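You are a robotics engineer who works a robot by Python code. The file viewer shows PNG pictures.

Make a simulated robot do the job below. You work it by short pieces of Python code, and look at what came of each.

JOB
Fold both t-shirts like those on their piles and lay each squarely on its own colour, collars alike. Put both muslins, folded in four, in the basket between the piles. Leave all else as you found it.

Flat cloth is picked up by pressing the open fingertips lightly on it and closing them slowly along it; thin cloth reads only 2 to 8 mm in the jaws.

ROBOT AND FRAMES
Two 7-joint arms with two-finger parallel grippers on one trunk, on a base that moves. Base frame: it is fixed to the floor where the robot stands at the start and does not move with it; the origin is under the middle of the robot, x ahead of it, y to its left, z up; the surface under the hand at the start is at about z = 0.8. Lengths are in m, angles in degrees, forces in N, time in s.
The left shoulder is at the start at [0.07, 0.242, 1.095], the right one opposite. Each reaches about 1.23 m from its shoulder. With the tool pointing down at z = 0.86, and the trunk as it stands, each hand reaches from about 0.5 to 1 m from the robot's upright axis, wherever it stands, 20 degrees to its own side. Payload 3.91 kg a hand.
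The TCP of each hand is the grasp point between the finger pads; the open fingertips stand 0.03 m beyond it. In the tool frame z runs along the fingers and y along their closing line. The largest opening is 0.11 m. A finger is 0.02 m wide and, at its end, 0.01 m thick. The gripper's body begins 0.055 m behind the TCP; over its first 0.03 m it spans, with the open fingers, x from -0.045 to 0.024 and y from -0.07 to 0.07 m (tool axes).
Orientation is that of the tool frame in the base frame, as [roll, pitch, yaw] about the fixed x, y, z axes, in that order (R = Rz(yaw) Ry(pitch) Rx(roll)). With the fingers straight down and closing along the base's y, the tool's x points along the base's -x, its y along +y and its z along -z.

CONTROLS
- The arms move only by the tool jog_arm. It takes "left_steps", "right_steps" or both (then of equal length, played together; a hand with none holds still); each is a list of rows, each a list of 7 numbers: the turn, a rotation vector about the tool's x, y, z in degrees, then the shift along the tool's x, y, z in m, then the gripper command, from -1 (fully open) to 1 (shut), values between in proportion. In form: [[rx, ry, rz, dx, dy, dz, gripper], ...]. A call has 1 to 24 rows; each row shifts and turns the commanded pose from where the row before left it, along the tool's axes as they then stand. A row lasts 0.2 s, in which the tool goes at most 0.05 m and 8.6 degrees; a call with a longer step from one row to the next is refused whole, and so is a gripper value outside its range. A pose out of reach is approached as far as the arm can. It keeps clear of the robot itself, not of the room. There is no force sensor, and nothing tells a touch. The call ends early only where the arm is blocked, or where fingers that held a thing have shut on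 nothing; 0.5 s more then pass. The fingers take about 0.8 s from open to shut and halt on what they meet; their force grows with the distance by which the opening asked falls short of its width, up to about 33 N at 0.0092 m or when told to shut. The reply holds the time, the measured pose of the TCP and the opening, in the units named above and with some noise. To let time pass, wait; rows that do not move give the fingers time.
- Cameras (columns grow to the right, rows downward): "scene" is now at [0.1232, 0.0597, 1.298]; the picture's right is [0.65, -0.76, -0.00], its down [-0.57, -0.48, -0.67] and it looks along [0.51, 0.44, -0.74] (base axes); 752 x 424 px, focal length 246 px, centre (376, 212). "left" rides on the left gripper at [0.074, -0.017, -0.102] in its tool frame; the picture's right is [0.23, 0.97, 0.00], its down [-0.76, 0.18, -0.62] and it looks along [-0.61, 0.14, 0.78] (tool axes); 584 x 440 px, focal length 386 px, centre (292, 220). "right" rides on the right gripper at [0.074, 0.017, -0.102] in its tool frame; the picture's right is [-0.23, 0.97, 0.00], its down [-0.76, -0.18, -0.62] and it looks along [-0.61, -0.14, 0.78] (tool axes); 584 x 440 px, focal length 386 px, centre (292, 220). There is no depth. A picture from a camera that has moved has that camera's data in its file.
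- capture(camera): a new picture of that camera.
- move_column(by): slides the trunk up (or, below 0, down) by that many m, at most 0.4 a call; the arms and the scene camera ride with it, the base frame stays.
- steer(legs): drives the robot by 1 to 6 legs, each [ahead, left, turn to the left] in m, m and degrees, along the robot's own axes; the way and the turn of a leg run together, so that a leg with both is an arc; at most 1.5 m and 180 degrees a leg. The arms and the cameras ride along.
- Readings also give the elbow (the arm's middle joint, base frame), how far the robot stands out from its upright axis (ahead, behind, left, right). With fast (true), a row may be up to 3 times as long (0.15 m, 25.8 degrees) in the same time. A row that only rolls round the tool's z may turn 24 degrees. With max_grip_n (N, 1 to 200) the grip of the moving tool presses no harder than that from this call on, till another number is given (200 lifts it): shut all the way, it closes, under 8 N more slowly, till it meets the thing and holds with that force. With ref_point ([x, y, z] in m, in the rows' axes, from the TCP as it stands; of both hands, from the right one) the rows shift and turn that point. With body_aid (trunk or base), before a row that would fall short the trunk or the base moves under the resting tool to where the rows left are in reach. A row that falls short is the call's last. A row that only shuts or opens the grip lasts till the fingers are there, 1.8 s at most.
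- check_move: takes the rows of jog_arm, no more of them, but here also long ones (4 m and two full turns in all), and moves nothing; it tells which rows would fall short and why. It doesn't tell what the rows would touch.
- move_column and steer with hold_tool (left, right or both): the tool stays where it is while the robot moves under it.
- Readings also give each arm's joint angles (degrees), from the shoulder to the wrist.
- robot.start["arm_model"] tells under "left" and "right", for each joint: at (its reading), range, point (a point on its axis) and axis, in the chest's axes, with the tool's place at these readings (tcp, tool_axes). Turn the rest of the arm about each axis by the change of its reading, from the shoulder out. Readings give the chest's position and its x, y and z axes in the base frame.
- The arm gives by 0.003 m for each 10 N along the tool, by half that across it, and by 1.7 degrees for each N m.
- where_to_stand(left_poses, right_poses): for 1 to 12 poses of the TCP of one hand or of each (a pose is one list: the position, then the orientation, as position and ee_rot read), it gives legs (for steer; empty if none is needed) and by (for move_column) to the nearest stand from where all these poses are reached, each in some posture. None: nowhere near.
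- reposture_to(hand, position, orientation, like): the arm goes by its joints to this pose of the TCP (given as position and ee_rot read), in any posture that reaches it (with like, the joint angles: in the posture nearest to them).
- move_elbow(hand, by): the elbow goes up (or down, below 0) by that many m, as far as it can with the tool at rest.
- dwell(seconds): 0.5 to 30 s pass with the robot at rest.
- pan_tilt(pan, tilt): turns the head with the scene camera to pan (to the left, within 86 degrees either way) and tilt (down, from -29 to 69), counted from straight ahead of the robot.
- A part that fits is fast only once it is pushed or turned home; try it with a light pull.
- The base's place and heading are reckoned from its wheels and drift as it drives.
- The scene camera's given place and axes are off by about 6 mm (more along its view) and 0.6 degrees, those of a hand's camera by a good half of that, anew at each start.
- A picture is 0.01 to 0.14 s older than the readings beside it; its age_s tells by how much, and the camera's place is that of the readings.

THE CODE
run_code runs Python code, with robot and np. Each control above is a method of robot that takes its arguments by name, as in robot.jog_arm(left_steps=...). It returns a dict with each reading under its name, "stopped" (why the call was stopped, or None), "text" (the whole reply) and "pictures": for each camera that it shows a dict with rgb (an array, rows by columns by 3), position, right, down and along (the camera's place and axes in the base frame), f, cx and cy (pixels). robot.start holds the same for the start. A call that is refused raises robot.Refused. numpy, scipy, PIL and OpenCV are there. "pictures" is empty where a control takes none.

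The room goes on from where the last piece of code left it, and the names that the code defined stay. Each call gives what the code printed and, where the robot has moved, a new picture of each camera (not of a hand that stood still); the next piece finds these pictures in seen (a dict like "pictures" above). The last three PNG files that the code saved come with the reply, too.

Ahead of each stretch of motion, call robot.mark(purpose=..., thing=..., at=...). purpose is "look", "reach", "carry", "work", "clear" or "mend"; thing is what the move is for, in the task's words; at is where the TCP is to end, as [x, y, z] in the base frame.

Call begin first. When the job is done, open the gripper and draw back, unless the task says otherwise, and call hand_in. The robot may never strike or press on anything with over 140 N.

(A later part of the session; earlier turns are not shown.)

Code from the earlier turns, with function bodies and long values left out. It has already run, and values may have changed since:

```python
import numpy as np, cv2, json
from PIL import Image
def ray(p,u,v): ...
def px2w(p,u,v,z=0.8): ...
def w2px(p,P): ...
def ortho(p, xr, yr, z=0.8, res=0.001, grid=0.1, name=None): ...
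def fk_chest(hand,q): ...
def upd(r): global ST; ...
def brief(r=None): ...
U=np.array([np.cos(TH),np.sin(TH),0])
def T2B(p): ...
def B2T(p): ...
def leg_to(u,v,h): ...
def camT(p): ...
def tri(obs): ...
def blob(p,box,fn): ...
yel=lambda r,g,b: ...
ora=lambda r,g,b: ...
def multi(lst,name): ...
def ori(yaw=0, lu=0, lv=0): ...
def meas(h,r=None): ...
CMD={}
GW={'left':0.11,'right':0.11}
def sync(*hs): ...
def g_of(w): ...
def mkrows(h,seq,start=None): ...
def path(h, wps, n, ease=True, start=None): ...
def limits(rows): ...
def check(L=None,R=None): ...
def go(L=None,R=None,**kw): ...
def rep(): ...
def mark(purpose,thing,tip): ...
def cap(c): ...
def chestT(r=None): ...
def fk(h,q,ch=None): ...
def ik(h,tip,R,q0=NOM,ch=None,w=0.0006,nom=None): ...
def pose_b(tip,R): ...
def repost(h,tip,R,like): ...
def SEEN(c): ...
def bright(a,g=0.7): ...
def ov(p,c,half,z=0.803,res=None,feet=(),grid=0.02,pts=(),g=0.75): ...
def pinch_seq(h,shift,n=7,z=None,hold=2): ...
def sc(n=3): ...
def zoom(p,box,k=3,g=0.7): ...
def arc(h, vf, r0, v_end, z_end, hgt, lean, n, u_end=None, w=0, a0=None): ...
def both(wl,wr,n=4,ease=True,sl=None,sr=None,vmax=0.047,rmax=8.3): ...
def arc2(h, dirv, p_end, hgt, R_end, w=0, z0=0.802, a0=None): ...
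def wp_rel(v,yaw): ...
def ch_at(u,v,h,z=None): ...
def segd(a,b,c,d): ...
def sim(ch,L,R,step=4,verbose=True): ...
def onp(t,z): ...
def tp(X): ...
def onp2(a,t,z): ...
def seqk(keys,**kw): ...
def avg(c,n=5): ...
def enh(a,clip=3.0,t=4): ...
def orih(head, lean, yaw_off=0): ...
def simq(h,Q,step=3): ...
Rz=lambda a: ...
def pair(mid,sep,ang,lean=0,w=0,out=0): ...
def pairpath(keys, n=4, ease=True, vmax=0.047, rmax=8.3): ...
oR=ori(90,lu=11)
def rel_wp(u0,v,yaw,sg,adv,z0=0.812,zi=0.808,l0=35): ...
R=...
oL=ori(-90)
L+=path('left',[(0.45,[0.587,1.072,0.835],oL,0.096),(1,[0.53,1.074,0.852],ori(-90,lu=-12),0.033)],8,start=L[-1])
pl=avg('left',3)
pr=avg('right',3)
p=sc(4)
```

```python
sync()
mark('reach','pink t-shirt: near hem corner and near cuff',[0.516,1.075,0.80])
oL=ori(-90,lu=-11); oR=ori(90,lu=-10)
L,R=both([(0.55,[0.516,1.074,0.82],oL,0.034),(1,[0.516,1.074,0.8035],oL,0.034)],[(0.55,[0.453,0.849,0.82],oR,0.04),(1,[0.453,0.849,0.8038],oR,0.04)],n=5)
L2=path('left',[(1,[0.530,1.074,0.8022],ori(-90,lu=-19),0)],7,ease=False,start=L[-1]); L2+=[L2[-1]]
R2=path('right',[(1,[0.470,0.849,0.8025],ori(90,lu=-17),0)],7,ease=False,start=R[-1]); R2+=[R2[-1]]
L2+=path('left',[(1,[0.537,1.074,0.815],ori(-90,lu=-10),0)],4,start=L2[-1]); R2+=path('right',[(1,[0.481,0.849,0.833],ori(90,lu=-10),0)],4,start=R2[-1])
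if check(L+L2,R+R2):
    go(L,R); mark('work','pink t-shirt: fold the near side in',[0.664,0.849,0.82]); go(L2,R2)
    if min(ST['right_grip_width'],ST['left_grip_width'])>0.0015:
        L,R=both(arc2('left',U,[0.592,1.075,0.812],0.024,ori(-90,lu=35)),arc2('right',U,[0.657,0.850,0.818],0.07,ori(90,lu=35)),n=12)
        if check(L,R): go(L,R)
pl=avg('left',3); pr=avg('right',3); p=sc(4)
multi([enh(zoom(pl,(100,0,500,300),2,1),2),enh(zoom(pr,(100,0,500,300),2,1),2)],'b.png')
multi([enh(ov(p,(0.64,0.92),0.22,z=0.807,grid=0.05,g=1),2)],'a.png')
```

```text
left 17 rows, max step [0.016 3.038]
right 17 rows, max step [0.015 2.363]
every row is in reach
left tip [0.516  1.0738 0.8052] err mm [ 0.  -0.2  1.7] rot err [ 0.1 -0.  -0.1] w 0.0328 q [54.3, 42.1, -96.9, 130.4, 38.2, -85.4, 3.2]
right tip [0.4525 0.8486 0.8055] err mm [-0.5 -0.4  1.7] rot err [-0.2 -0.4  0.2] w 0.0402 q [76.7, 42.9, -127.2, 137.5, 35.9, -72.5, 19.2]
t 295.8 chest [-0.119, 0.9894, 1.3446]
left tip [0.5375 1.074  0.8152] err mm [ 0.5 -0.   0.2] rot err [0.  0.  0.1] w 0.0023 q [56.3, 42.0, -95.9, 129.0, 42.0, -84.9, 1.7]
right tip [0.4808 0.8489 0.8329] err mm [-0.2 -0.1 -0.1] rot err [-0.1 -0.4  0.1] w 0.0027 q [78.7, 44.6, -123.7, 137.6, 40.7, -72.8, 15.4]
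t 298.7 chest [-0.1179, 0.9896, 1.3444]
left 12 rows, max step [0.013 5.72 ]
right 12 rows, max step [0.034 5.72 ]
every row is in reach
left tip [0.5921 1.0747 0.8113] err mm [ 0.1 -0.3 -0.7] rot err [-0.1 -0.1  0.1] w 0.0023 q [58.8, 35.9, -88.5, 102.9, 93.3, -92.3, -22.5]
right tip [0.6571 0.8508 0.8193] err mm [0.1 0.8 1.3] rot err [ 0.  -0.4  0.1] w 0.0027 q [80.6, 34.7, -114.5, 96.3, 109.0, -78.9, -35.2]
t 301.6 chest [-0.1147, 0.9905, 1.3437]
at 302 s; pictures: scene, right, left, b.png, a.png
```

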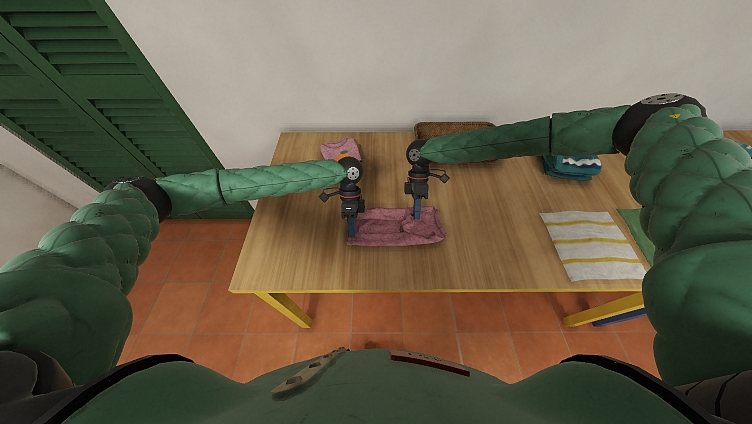

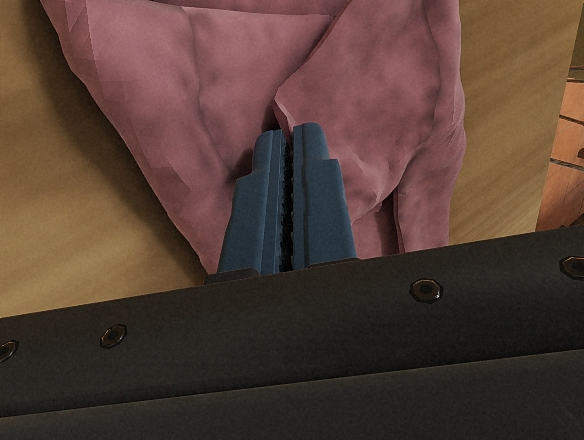

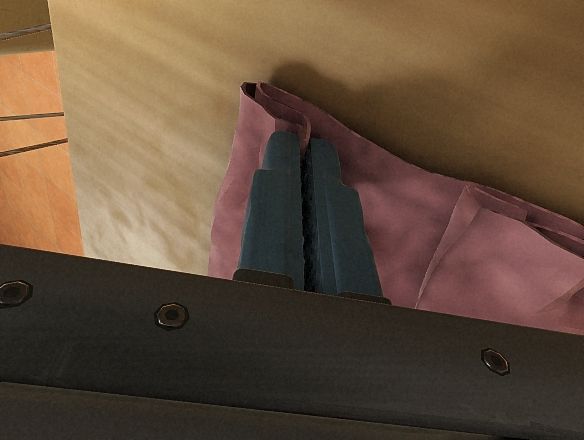

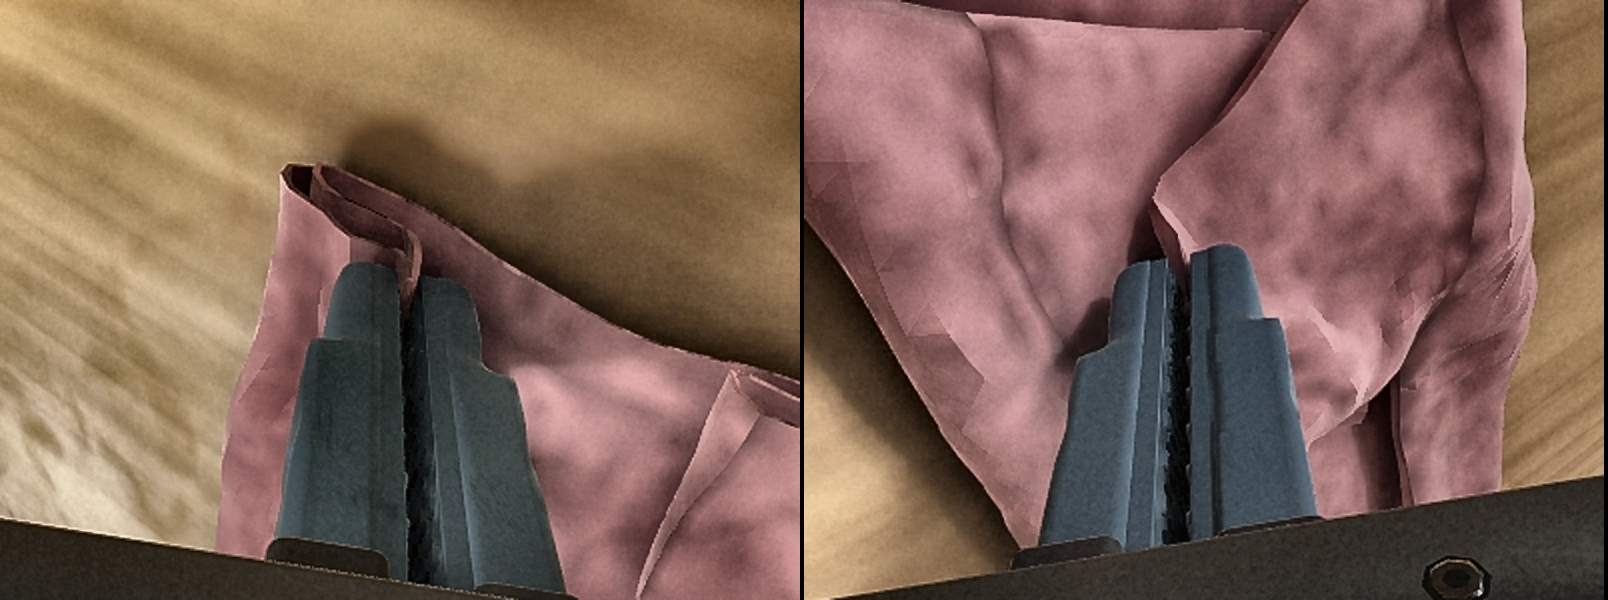

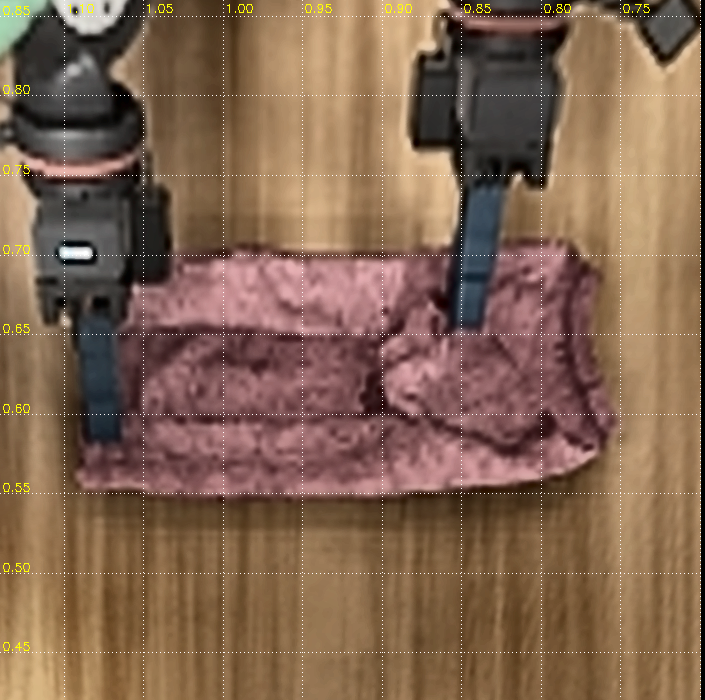

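```python
def rel_wp(u0,v,yaw,sg,adv,z0,zi,st):
    return [(0.22,[u0+sg*adv,v,z0],ori(yaw,lu=sg*35),0),(0.45,[u0+sg*(adv+0.005),v,z0+0.002],ori(yaw,lu=sg*20),0.026),(0.65,[u0+sg*(adv+0.012),v,zi+0.002],ori(yaw,lu=-sg*2),0.026),(0.85,[u0+sg*(adv+0.012+st),v,zi+0.003],ori(yaw,lu=-sg*10),0.026),(1,[u0+sg*(adv+0.018+st),v,0.86],ori(yaw,lu=-sg*5),0.03)]
mark('clear','pink t-shirt: let go of the near side',[0.66,1.075,0.86])
L,R=both(rel_wp(0.592,1.075,-90,1,0.020,0.813,0.812,0.022),rel_wp(0.657,0.850,90,1,0.010,0.819,0.817,0.03),n=16,ease=False)
if check(L,R): go(L,R)
pl=avg('left',3); pr=avg('right',3); p=sc(4)
multi([enh(zoom(pl,(0,0,584,300),1.4,1),2),enh(zoom(pr,(0,0,584,300),1.4,1),2)],'b.png')
multi([enh(ov(p,(0.64,0.92),0.22,z=0.807,grid=0.05,g=1),2),enh(ov(pl,(0.63,1.02),0.11,z=0.807,g=1),2)],'a.png')
```

```text
left 16 rows, max step [0.026 6.875]
right 16 rows, max step [0.023 6.875]
every row is in reach
left tip [0.6524 1.0752 0.8601] err mm [0.4 0.2 0.1] rot err [-0.2 -0.1 -0.1] w 0.0281 q [63.4, 40.6, -90.3, 118.7, 58.2, -83.2, -9.5]
right tip [0.7142 0.8508 0.8614] err mm [-0.8  0.8  1.4] rot err [-0.2 -0.5  0.1] w 0.0285 q [89.0, 39.4, -119.0, 112.8, 70.1, -62.2, -10.8]
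t 305.3 chest [-0.116, 0.9902, 1.3443]
at 305 s; pictures: scene, right, left, b.png, a.png
```

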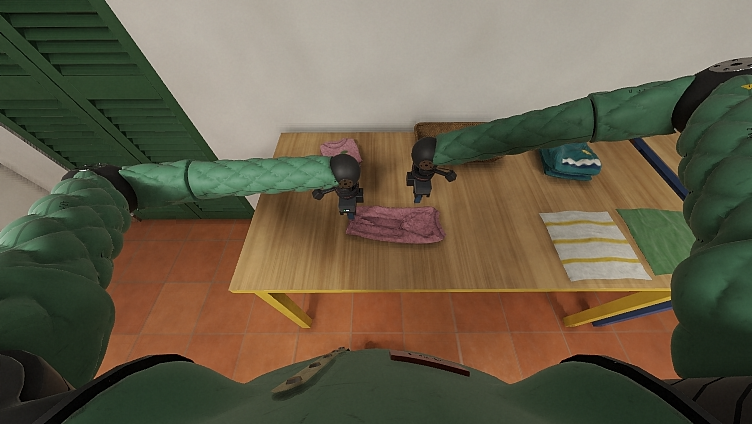

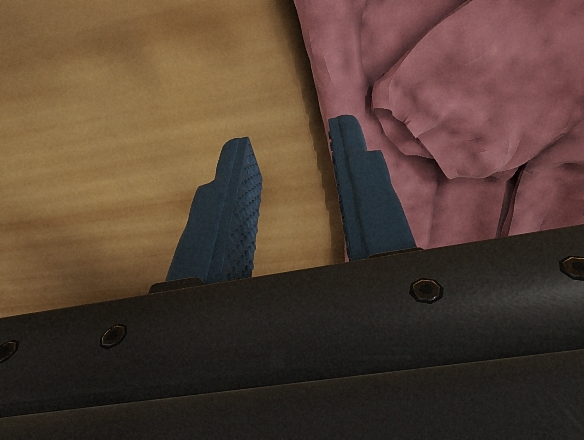

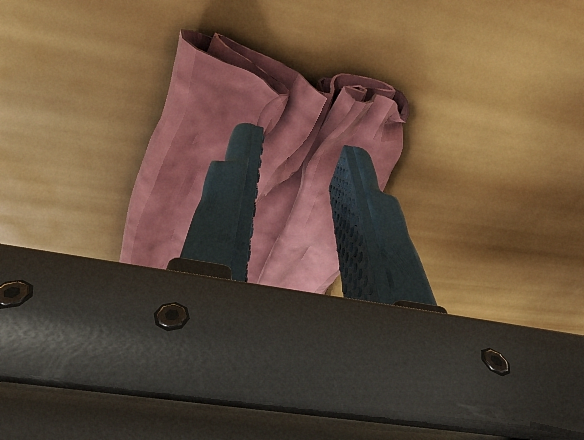

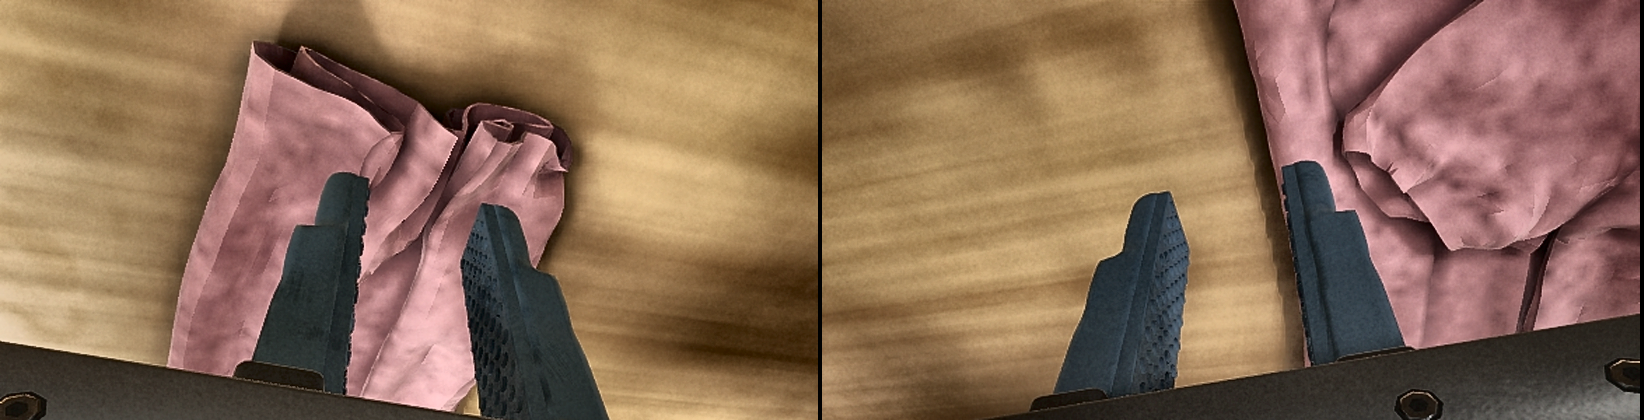

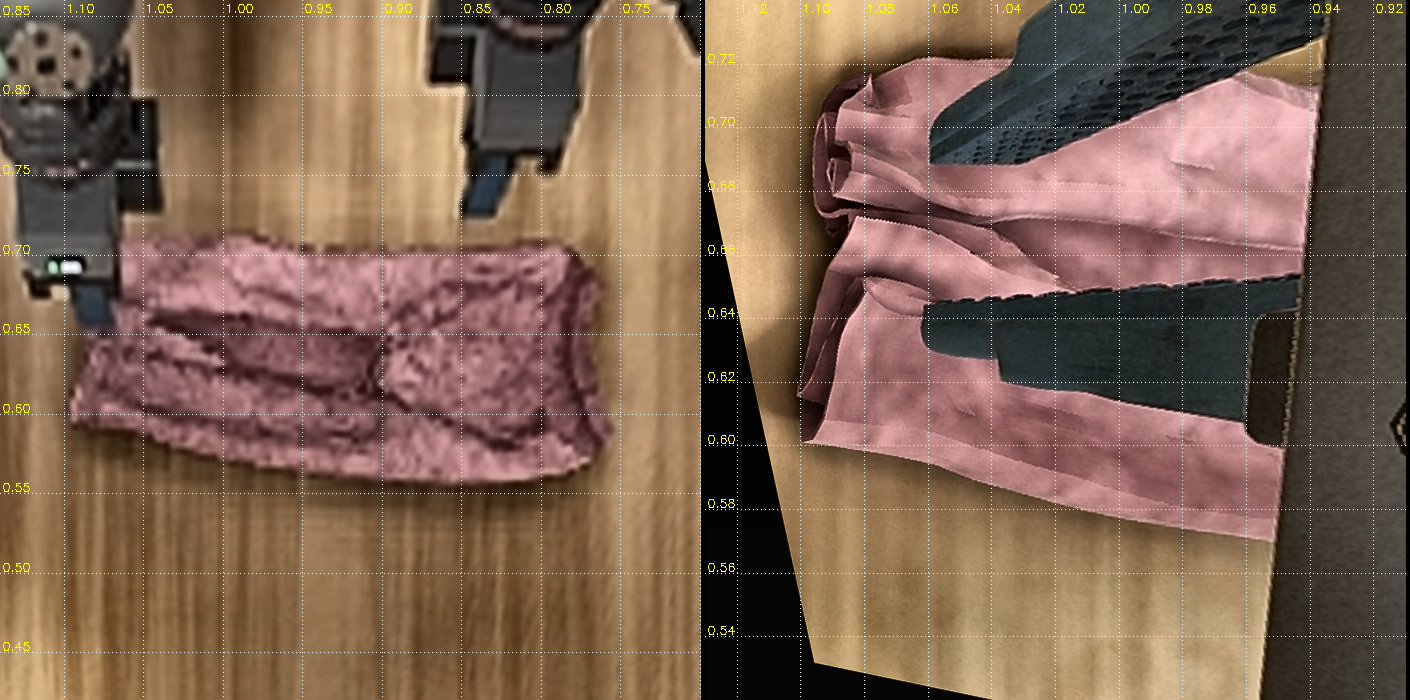

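```python
mark('mend','pink t-shirt: smooth the pleat out of the hem',[0.646,1.072,0.805])
sync()
oL=ori(-90)
L=path('left',[(0.5,[0.661,1.072,0.84],oL,0.06),(1,[0.662,1.072,0.8045],oL,0.06)],6)
L+=path('left',[(1,[0.644,1.072,0.8045],oL,0.092)],7,ease=False,start=L[-1])
L+=path('left',[(1,[0.644,1.078,0.87],oL,0.092)],5,start=L[-1])
if check(L,None): go(L,None)
pl=avg('left',3); p=sc(6)
multi([enh(ov(p,(0.64,0.92),0.22,z=0.807,grid=0.05,g=1),2),enh(ov(pl,(0.63,1.02),0.11,z=0.807,g=1),2)],'a.png')
multi([ov(p,(0.955,1.14),0.13,z=0.838,grid=0.05,g=0.8)],'b.png')
```

```text
left 18 rows, max step [0.02  2.476]
every row is in reach
left tip [0.6434 1.0782 0.8695] err mm [-0.6  0.2 -0.5] rot err [ 0.1  0.1 -0.1] w 0.092 q [63.8, 40.6, -89.2, 118.1, 64.3, -85.1, -11.1]
right tip [0.7142 0.8509 0.8611] err mm [ 0.   0.1 -0.3] rot err [0. 0. 0.] w 0.0285 q [89.0, 39.4, -119.0, 112.8, 70.1, -62.2, -10.7]
t 309.3 chest [-0.1158, 0.9903, 1.3446]
at 309 s; pictures: scene, left, a.png, b.png
```

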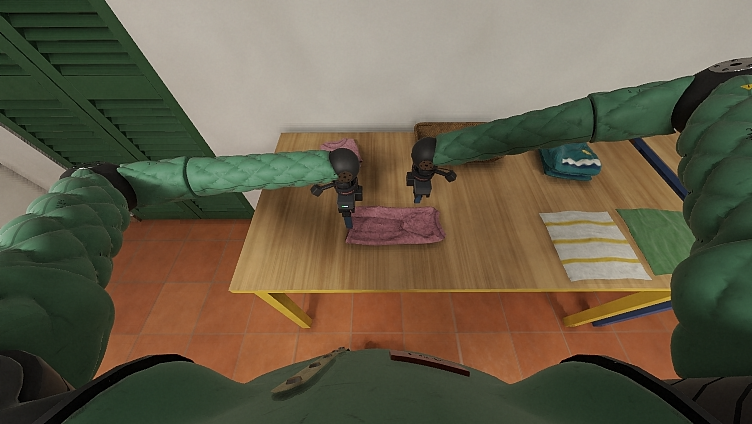

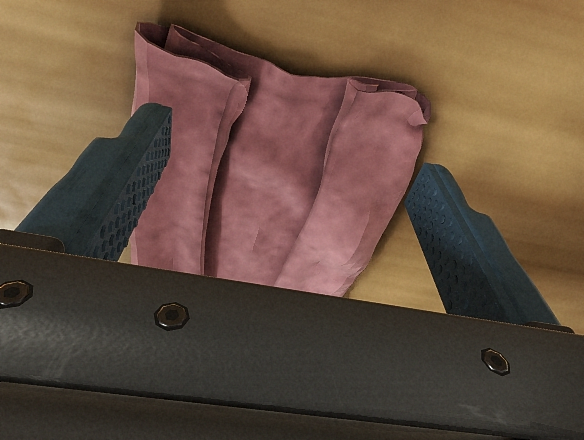

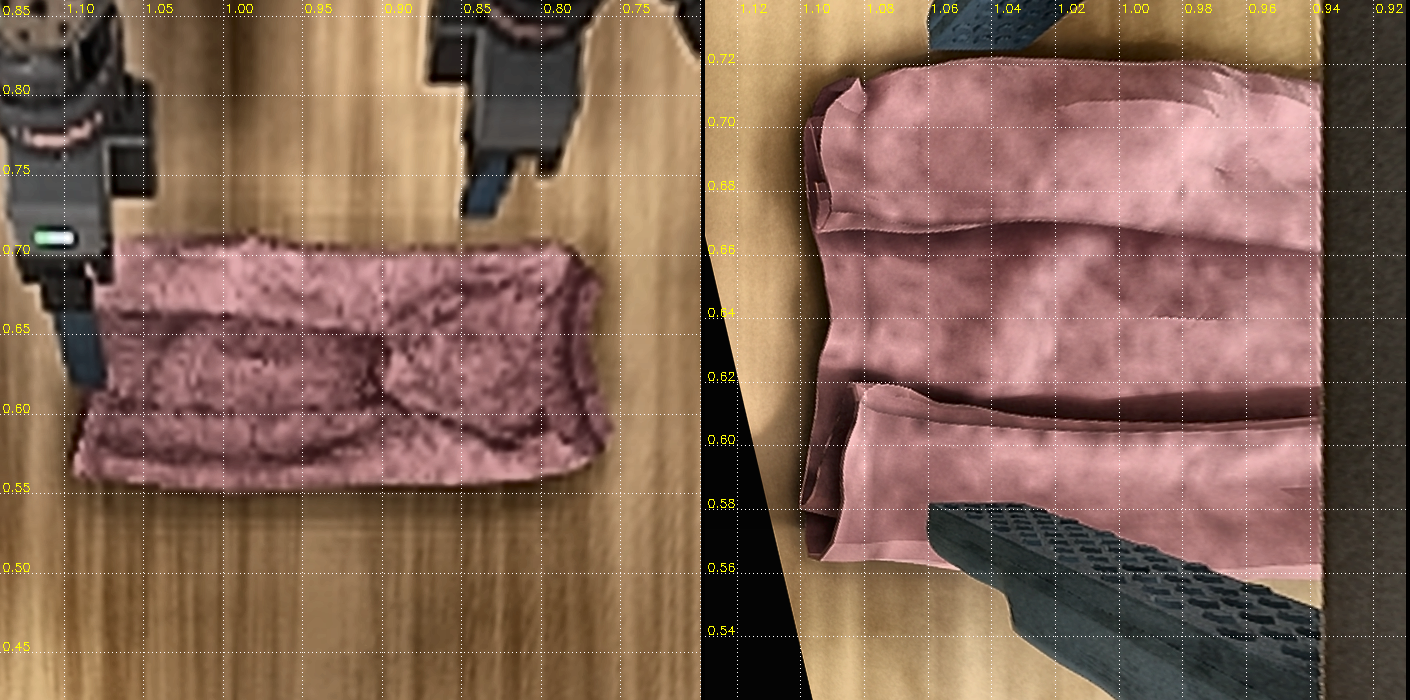

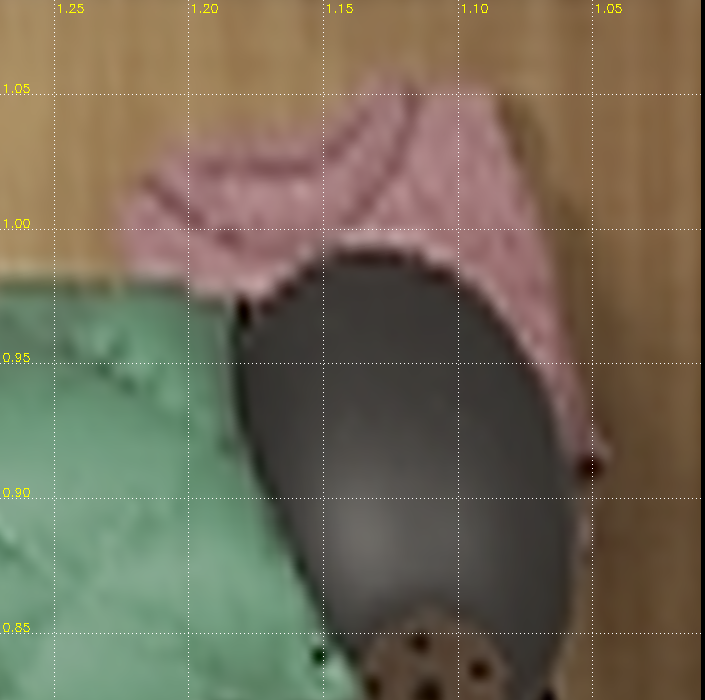

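```python
mark('reach','pink t-shirt: hem corners',[0.58,1.083,0.80])
sync()
a,b=pair([0.64,1.082,0.856],0.122,90,10,0.038,7)
L,R=both([(0.5,[0.585,1.10,0.88],ori(-45,lu=-4,lv=6),0.06),(1,a[0],a[1],0.038)],[(0.5,[0.745,0.96,0.89],ori(135,lu=4,lv=4),0.035),(1,b[0],b[1],0.038)],n=10)
print(sim(chestT(),L,R,step=4,verbose=False)[:2])
if check(L,R): go(L,R)
pl=avg('left',3); pr=avg('right',3)
multi([enh(ov(pl,(0.63,1.06),0.1,z=0.806,g=1,feet=[(*CMD['left'],0.038)]),2),enh(ov(pr,(0.65,1.06),0.1,z=0.806,g=1,feet=[(*CMD['right'],0.038)]),2)],'a.png')
```

```text
(np.float64(0.172), np.float64(0.0))
left 18 rows, max step [0.01  7.808]
right 18 rows, max step [0.02  7.896]
every row is in reach
left tip [0.5786 1.0816 0.856 ] err mm [-0.4 -0.4 -0. ] rot err [-0.1  0.2 -0. ] w 0.0394 q [45.7, 46.0, -76.0, 128.3, 49.6, -81.9, 78.1]
right tip [0.7007 1.0822 0.8555] err mm [-0.3  0.2 -0.5] rot err [-0.1  0.2 -0.1] w 0.0374 q [87.3, 11.0, -116.3, 94.7, 90.7, -74.2, -97.0]
t 314.0 chest [-0.1166, 0.9936, 1.3444]
at 314 s; pictures: scene, right, left, a.png
```

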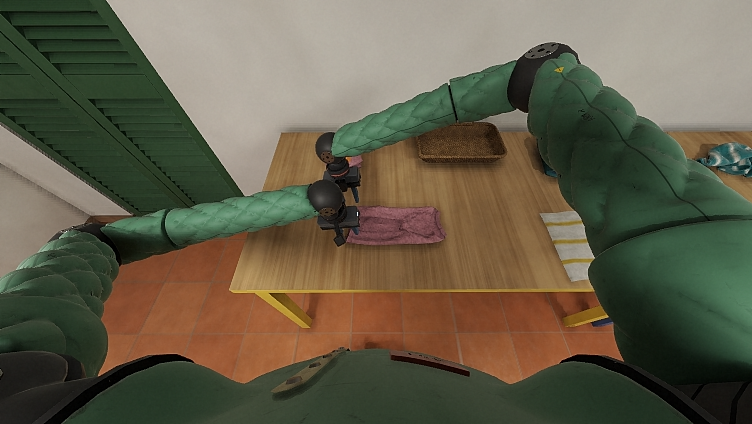

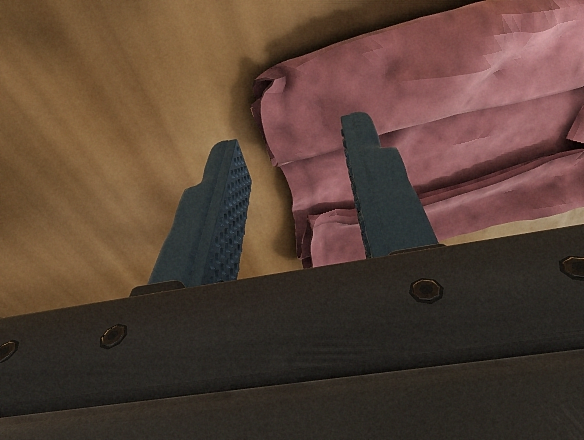

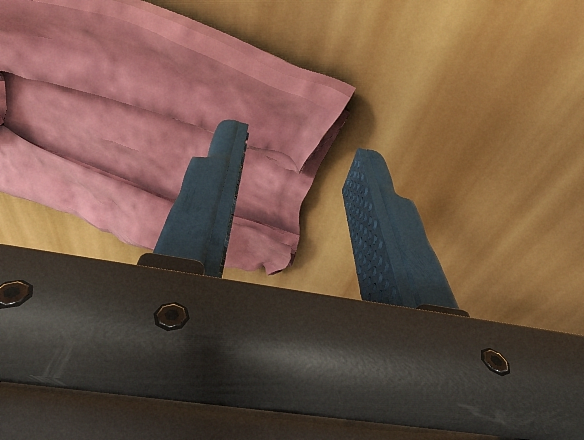

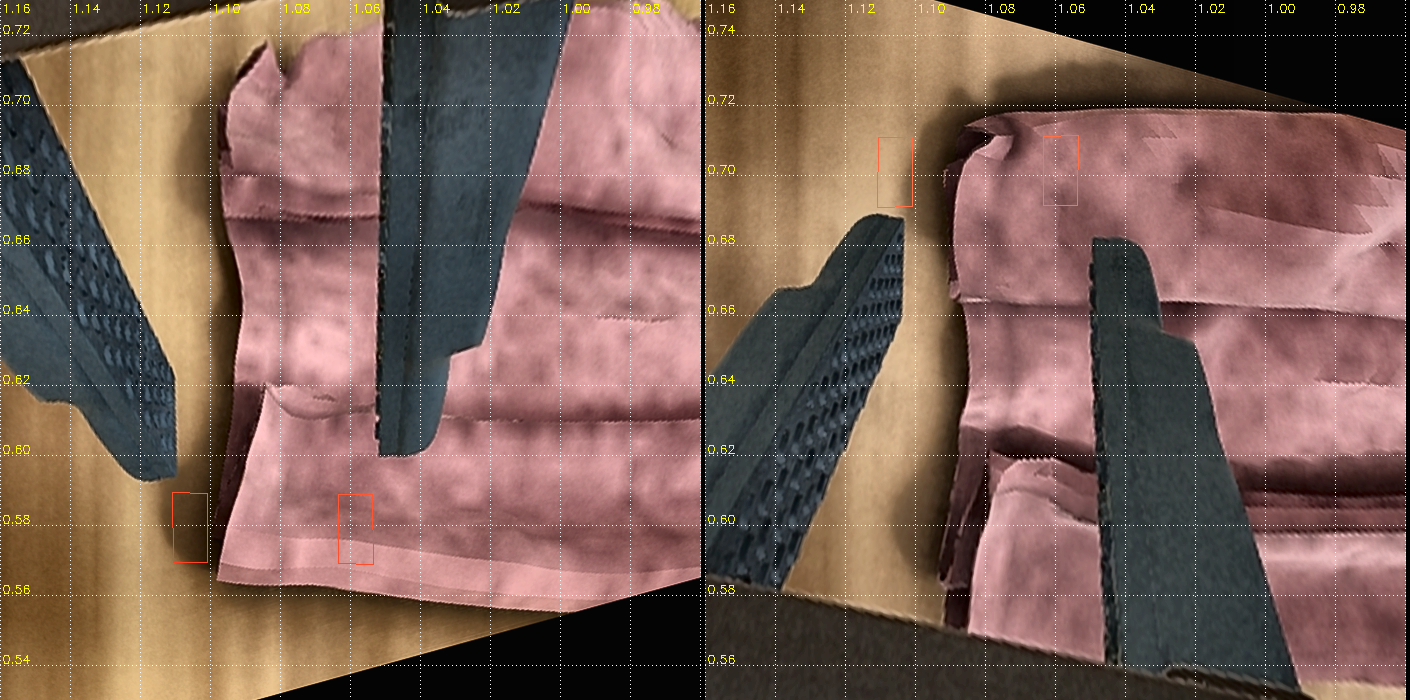

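```python
rep()
print(CMD,GW)
```

```text
left tip [0.5786 1.0816 0.856 ] err mm [-0.4 -0.4 -0. ] rot err [-0.1  0.2 -0. ] w 0.0394 q [45.7, 46.0, -76.0, 128.3, 49.6, -81.9, 78.1]
right tip [0.7007 1.0822 0.8555] err mm [-0.3  0.2 -0.5] rot err [-0.1  0.2 -0.1] w 0.0374 q [87.3, 11.0, -116.3, 94.7, 90.7, -74.2, -97.0]
t 314.0 chest [-0.1166, 0.9936, 1.3444]
{'left': (array([0.579, 1.082, 0.856]), array([[-0.9926,  0.0106,  0.1213],
       [-0.0106,  0.9848, -0.1732],
       [-0.1213, -0.1732, -0.9774]])), 'right': (array([0.701, 1.082, 0.856]), array([[ 0.9926,  0.0106, -0.1213],
       [-0.0106, -0.9848, -0.1732],
       [-0.1213,  0.1732, -0.9774]]))} {'left': 0.038, 'right': 0.038}
at 314 s; pictures: none, as the robot has not moved
```

```python
S=sc(4); PL=avg('left',4); PR=avg('right',4)
Image.fromarray(cv2.resize(bright(S['rgb'],0.8),None,fx=2,fy=2,interpolation=cv2.INTER_CUBIC)).save('a.png')
multi([bright(PL['rgb'],0.8),bright(PR['rgb'],0.8)],'b.png')
multi([ov(PL,(0.6,1.06),0.09,feet=[(*CMD['left'],0.038)]),ov(PR,(0.68,1.06),0.09,feet=[(*CMD['right'],0.038)])],'c.png')
```

```text
at 314 s; pictures: a.png, b.png, c.png
```

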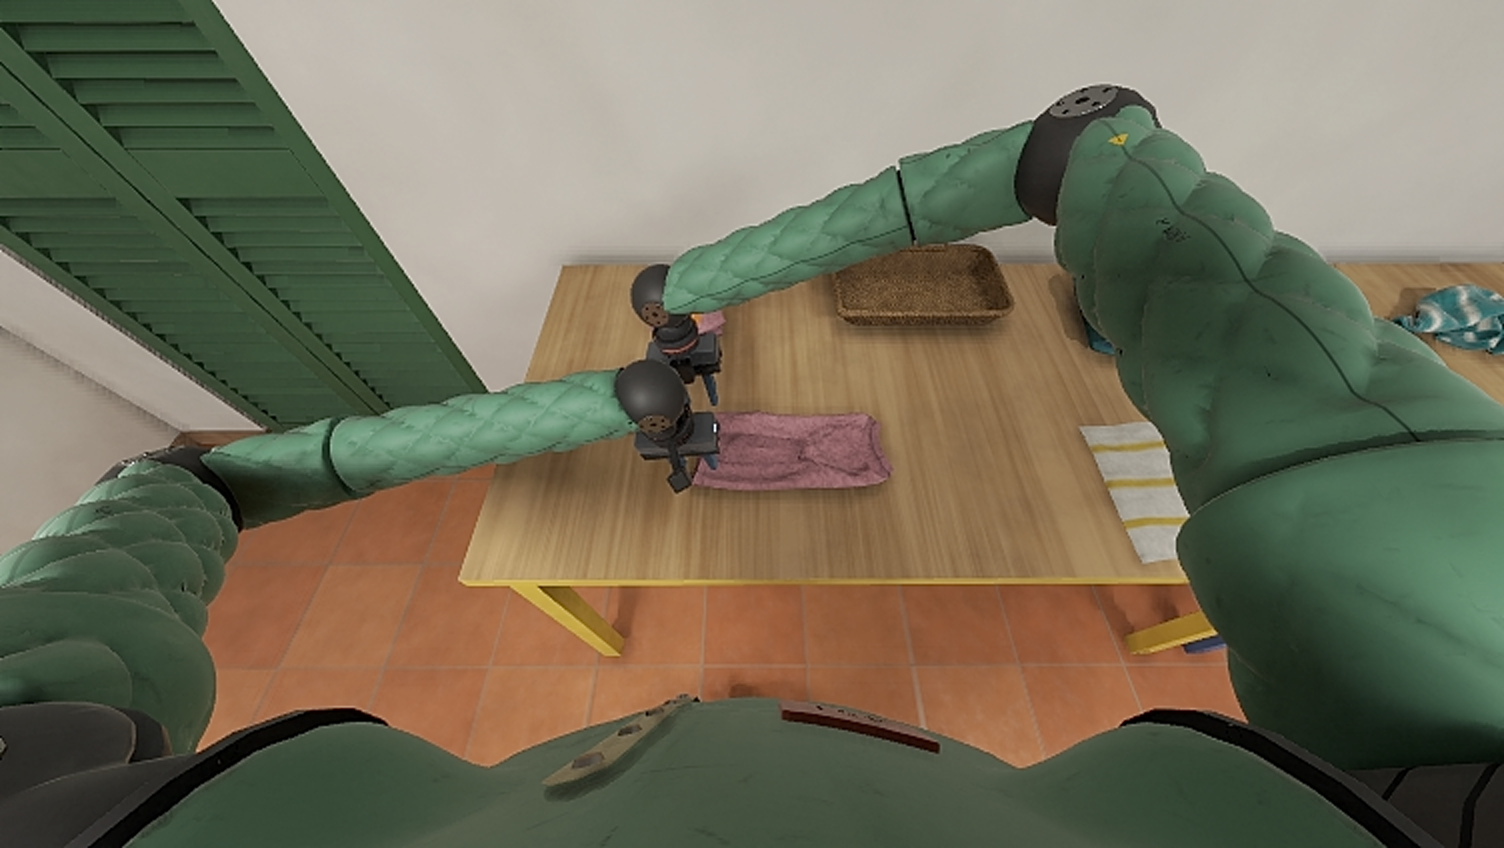

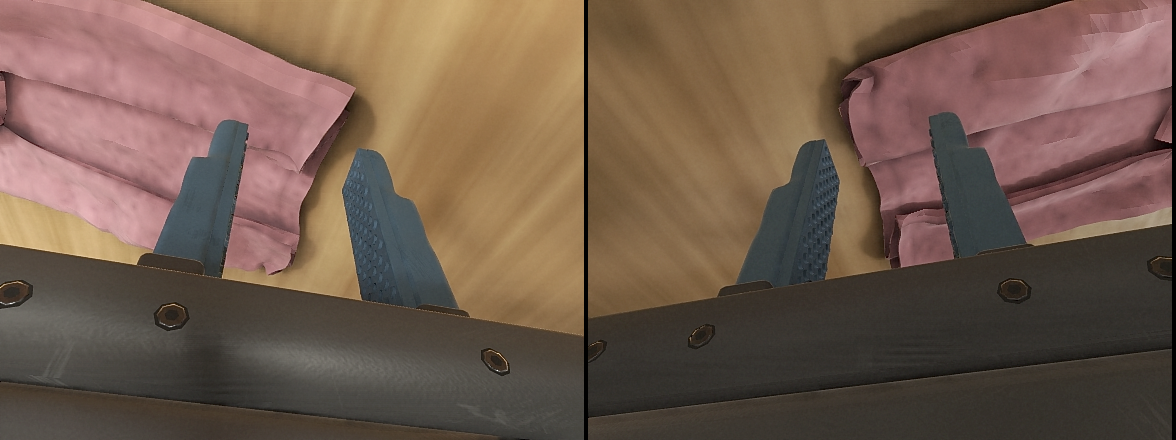

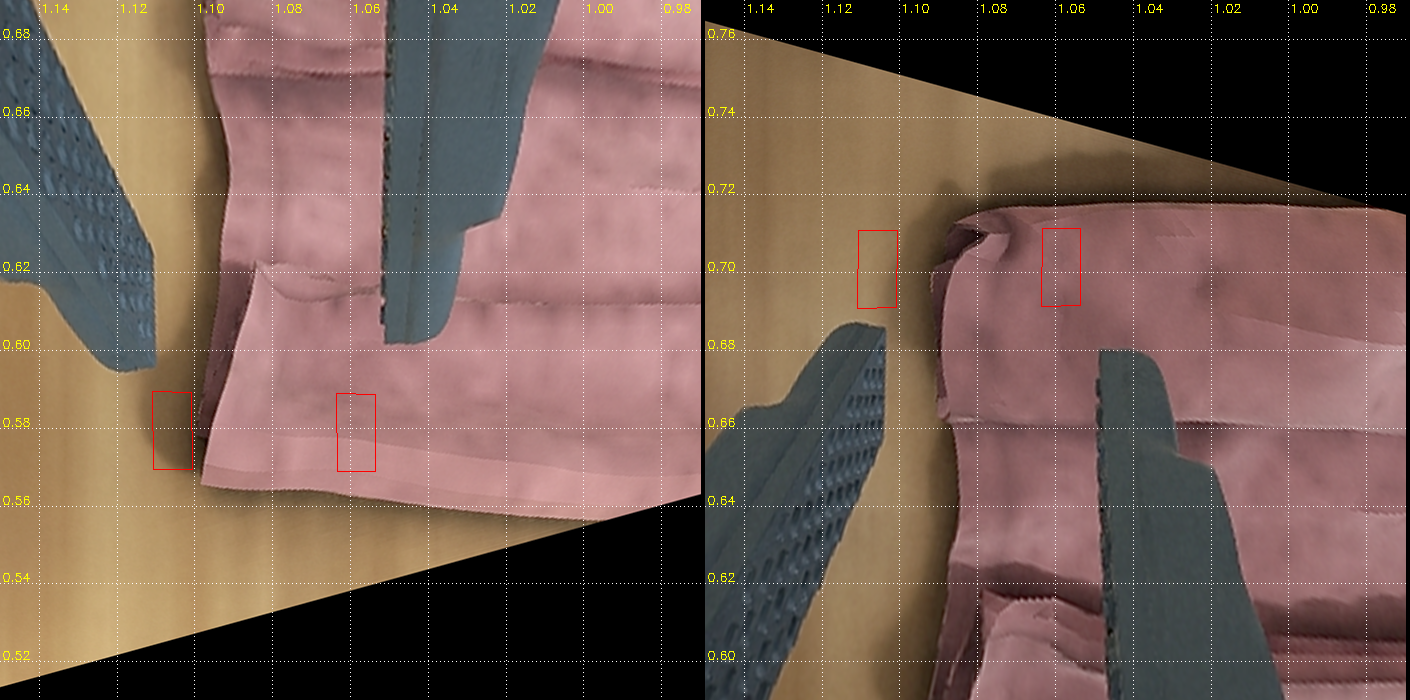

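```python
sync()
def PP(pl,pr,lean,w,out=7,ang=90):
    q=pair([0,0,0],0.12,ang,lean,w,out)
    return (np.array(pl,float),q[0][1],w),(np.array(pr,float),q[1][1],w)
pl=np.array([0.581,1.083,0.8035]); pr=np.array([0.698,1.078,0.8035])
a,b=PP(pl,pr,10,0.038)
L,R=both([(1,*a)],[(1,*b)],n=5)
L+= [L[-1]]; R+=[R[-1]]
for i in range(1,8):
    k=i/7; lean=10+8*k; w=0.038*(1-k)
    z=0.7995+(w/2)*np.sin(np.radians(lean))+0.0008*k+0.0007
    a,b=PP([pl[0],pl[1]-0.016*k,z],[pr[0],pr[1]-0.016*k,z],lean,w); L.append(a); R.append(b)
L+=[L[-1]]*2; R+=[R[-1]]*2
print([round(x[0][2],4) for x in L])
if check(L,R):
    mark('reach','pink t-shirt hem corners',pl)
    go(L,R)
    mark('work','pink t-shirt: fold the hem up to the shoulders',[0.581,0.81,0.83])
    a,b=PP([pl[0],pl[1]-0.022,0.835],[pr[0],pr[1]-0.020,0.835],16,0)
    L,R=both([(1,*a)],[(1,*b)],n=3); go(L,R)
PL=avg('left',2); PR=avg('right',2); S=sc(3)
multi([bright(PL['rgb'],0.8),bright(PR['rgb'],0.8)],'b.png')
Image.fromarray(zoom(S,(300,160,480,270),6)).save('a.png')
```

```text
[np.float64(0.8498), np.float64(0.8377), np.float64(0.8218), np.float64(0.8096), np.float64(0.8035), np.float64(0.8035), np.float64(0.8035), np.float64(0.8033), np.float64(0.8031), np.float64(0.8027), np.float64(0.8022), np.float64(0.8017), np.float64(0.801), np.float64(0.801), np.float64(0.801)]
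left 15 rows, max step [0.016 1.142]
right 15 rows, max step [0.016 1.142]
every row is in reach
left tip [0.5811 1.0723 0.805 ] err mm [0.1 5.3 4. ] rot err [1.  0.2 0.1] w 0.0074 q [41.3, 46.6, -76.1, 124.1, 48.0, -70.8, 74.6]
right tip [0.6978 1.0656 0.8051] err mm [-0.2  3.6  4.1] rot err [ 0.6 -0.2  0.3] w 0.007 q [85.3, 7.8, -120.8, 90.7, 89.0, -76.5, -96.8]
t 317.1 chest [-0.1195, 0.996, 1.3443]
left tip [0.5817 1.0613 0.8348] err mm [ 0.7  0.3 -0.2] rot err [-0.  -0.2  0.3] w 0.0035 q [42.8, 45.7, -75.2, 126.4, 48.5, -74.7, 76.8]
right tip [0.6982 1.0579 0.8354] err mm [ 0.2 -0.1  0.4] rot err [-0.1 -0.   0.4] w 0.0039 q [87.4, 9.8, -119.4, 93.8, 90.0, -77.0, -96.6]
t 318.4 chest [-0.1163, 0.9937, 1.3442]
at 318 s; pictures: scene, right, left, b.png, a.png
```

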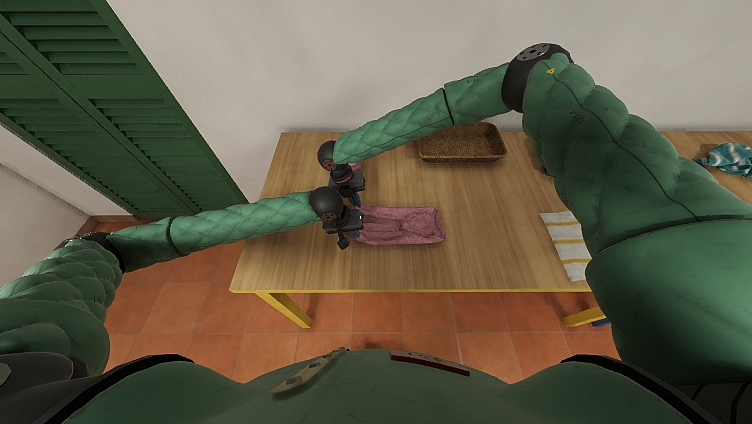

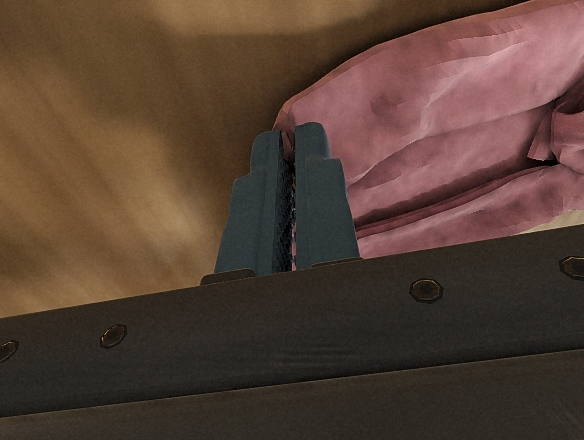

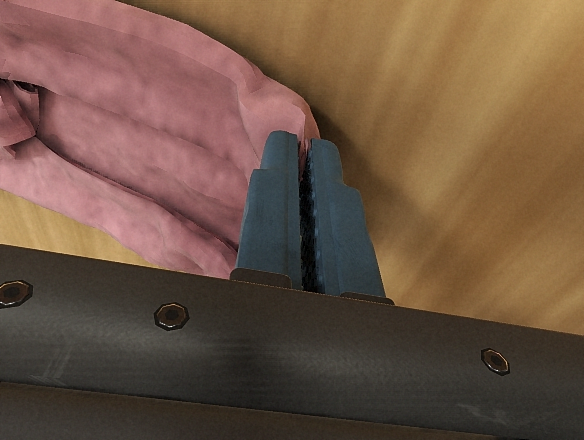

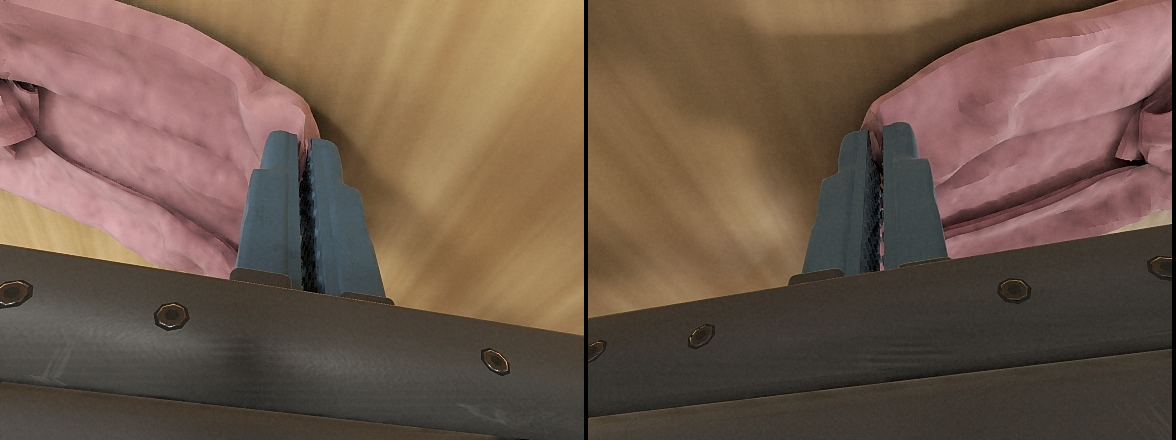

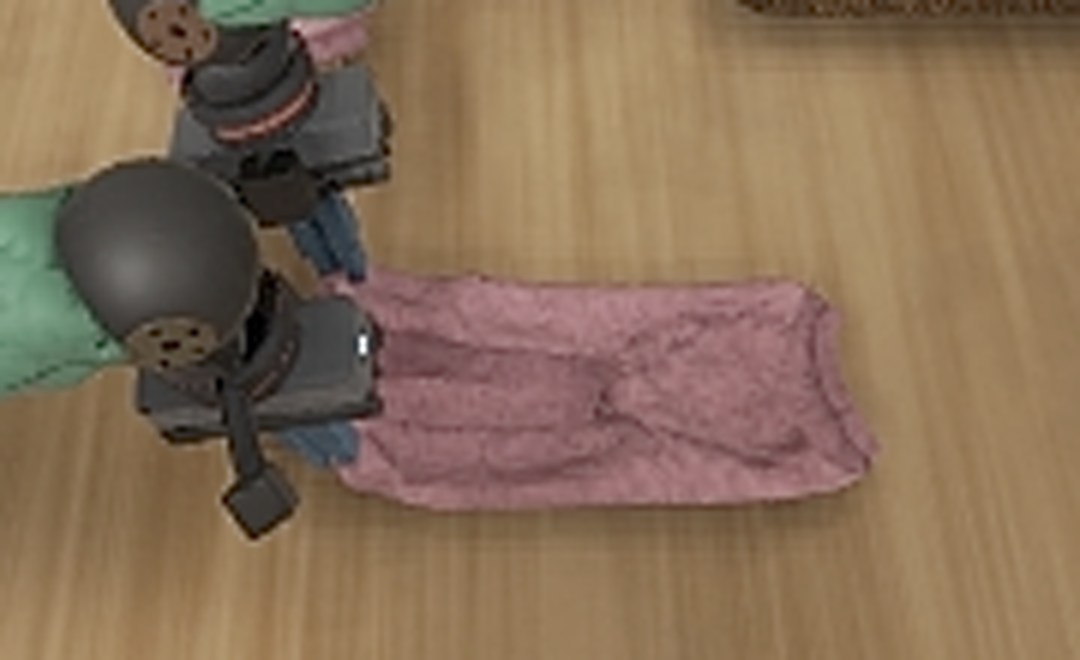

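```python
a,b=PP([0.577,0.815,0.830],[0.694,0.812,0.830],-33,0)
wl=arc2('left',[0,-1,0],a[0],0.095,a[1]); wr=arc2('right',[0,-1,0],b[0],0.095,b[1])
L,R=both(wl,wr,n=13,vmax=0.04)
print(np.round([x[0] for x in L],3))
print(sim(chestT(),L,R,step=3))
ok=check(L,R)
```

```text
[[0.581 1.057 0.843]
 [0.581 1.05  0.853]
 [0.581 1.041 0.864]
 [0.58  1.025 0.878]
 [0.58  1.003 0.892]
 [0.58  0.973 0.905]
 [0.579 0.938 0.911]
 [0.578 0.902 0.91 ]
 [0.578 0.87  0.902]
 [0.578 0.846 0.889]
 [0.577 0.83  0.874]
 [0.577 0.822 0.86 ]
 [0.577 0.818 0.848]
 [0.577 0.816 0.838]
 [0.577 0.815 0.83 ]]
0 0.168 [ 44.  45. -75. 126.  49. -77.  77.] [  87.   11. -119.   94.   90.  -76.  -97.]
3 0.168 [ 49.  39. -78. 126.  50. -88.  83.] [  89.   18. -117.  100.   90.  -72.  -99.]
6 0.165 [  57.   23.  -83.  120.   53. -105.   92.] [  90.   34. -114.  109.   91.  -64. -108.]
9 0.153 [  63.    8.  -92.  106.   58. -113.   98.] [  85.   48. -112.  110.   96.  -53. -125.]
12 0.145 [  66.    0. -101.   96.   63. -113.  100.] [  79.   52. -110.  107.  103.  -46. -139.]
14 0.143 [  67.   -2. -104.   93.   64. -113.  100.] [  76.   53. -109.  105.  107.  -44. -144.]
(np.float64(0.143), np.float64(0.0), {'left': array([  66.5047,   -1.6183, -103.7057,   93.1191,   64.3507, -113.    ,  100.342 ]), 'right': array([  76.064 ,   52.6635, -109.1742,  104.7764,  106.8484,  -43.6383, -143.9052])})
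left 15 rows, max step [0.038 5.047]
right 15 rows, max step [0.038 5.047]
every row is in reach
at 318 s; pictures: scene
```

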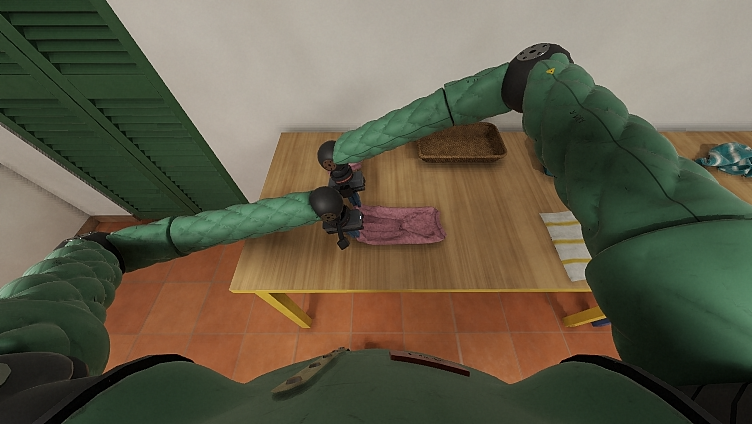

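```python
go(L,R)
PL=avg('left',3); PR=avg('right',3); S=sc(4)
multi([bright(PL['rgb'],0.8),bright(PR['rgb'],0.8)],'b.png')
multi([ov(S,(0.635,0.85),0.14,z=0.812),ov(PL,(0.635,0.85),0.14,z=0.805)],'a.png')
multi([ov(PR,(0.635,0.85),0.14,z=0.805)],'c.png')
```

```text
left tip [0.5783 0.8148 0.8285] err mm [ 1.3 -0.2 -1.5] rot err [0.1 0.  0.1] w 0.0035 q [76.2, -4.5, -113.4, 94.1, 74.9, -103.3, 105.1]
right tip [0.6954 0.8119 0.829 ] err mm [ 1.4 -0.1 -1. ] rot err [ 0.1 -0.   0.3] w 0.0035 q [75.4, 53.1, -107.8, 105.7, 105.4, -44.2, -142.9]
t 322.6 chest [-0.1148, 0.9847, 1.3441]
at 323 s; pictures: scene, right, left, b.png, a.png, c.png
```

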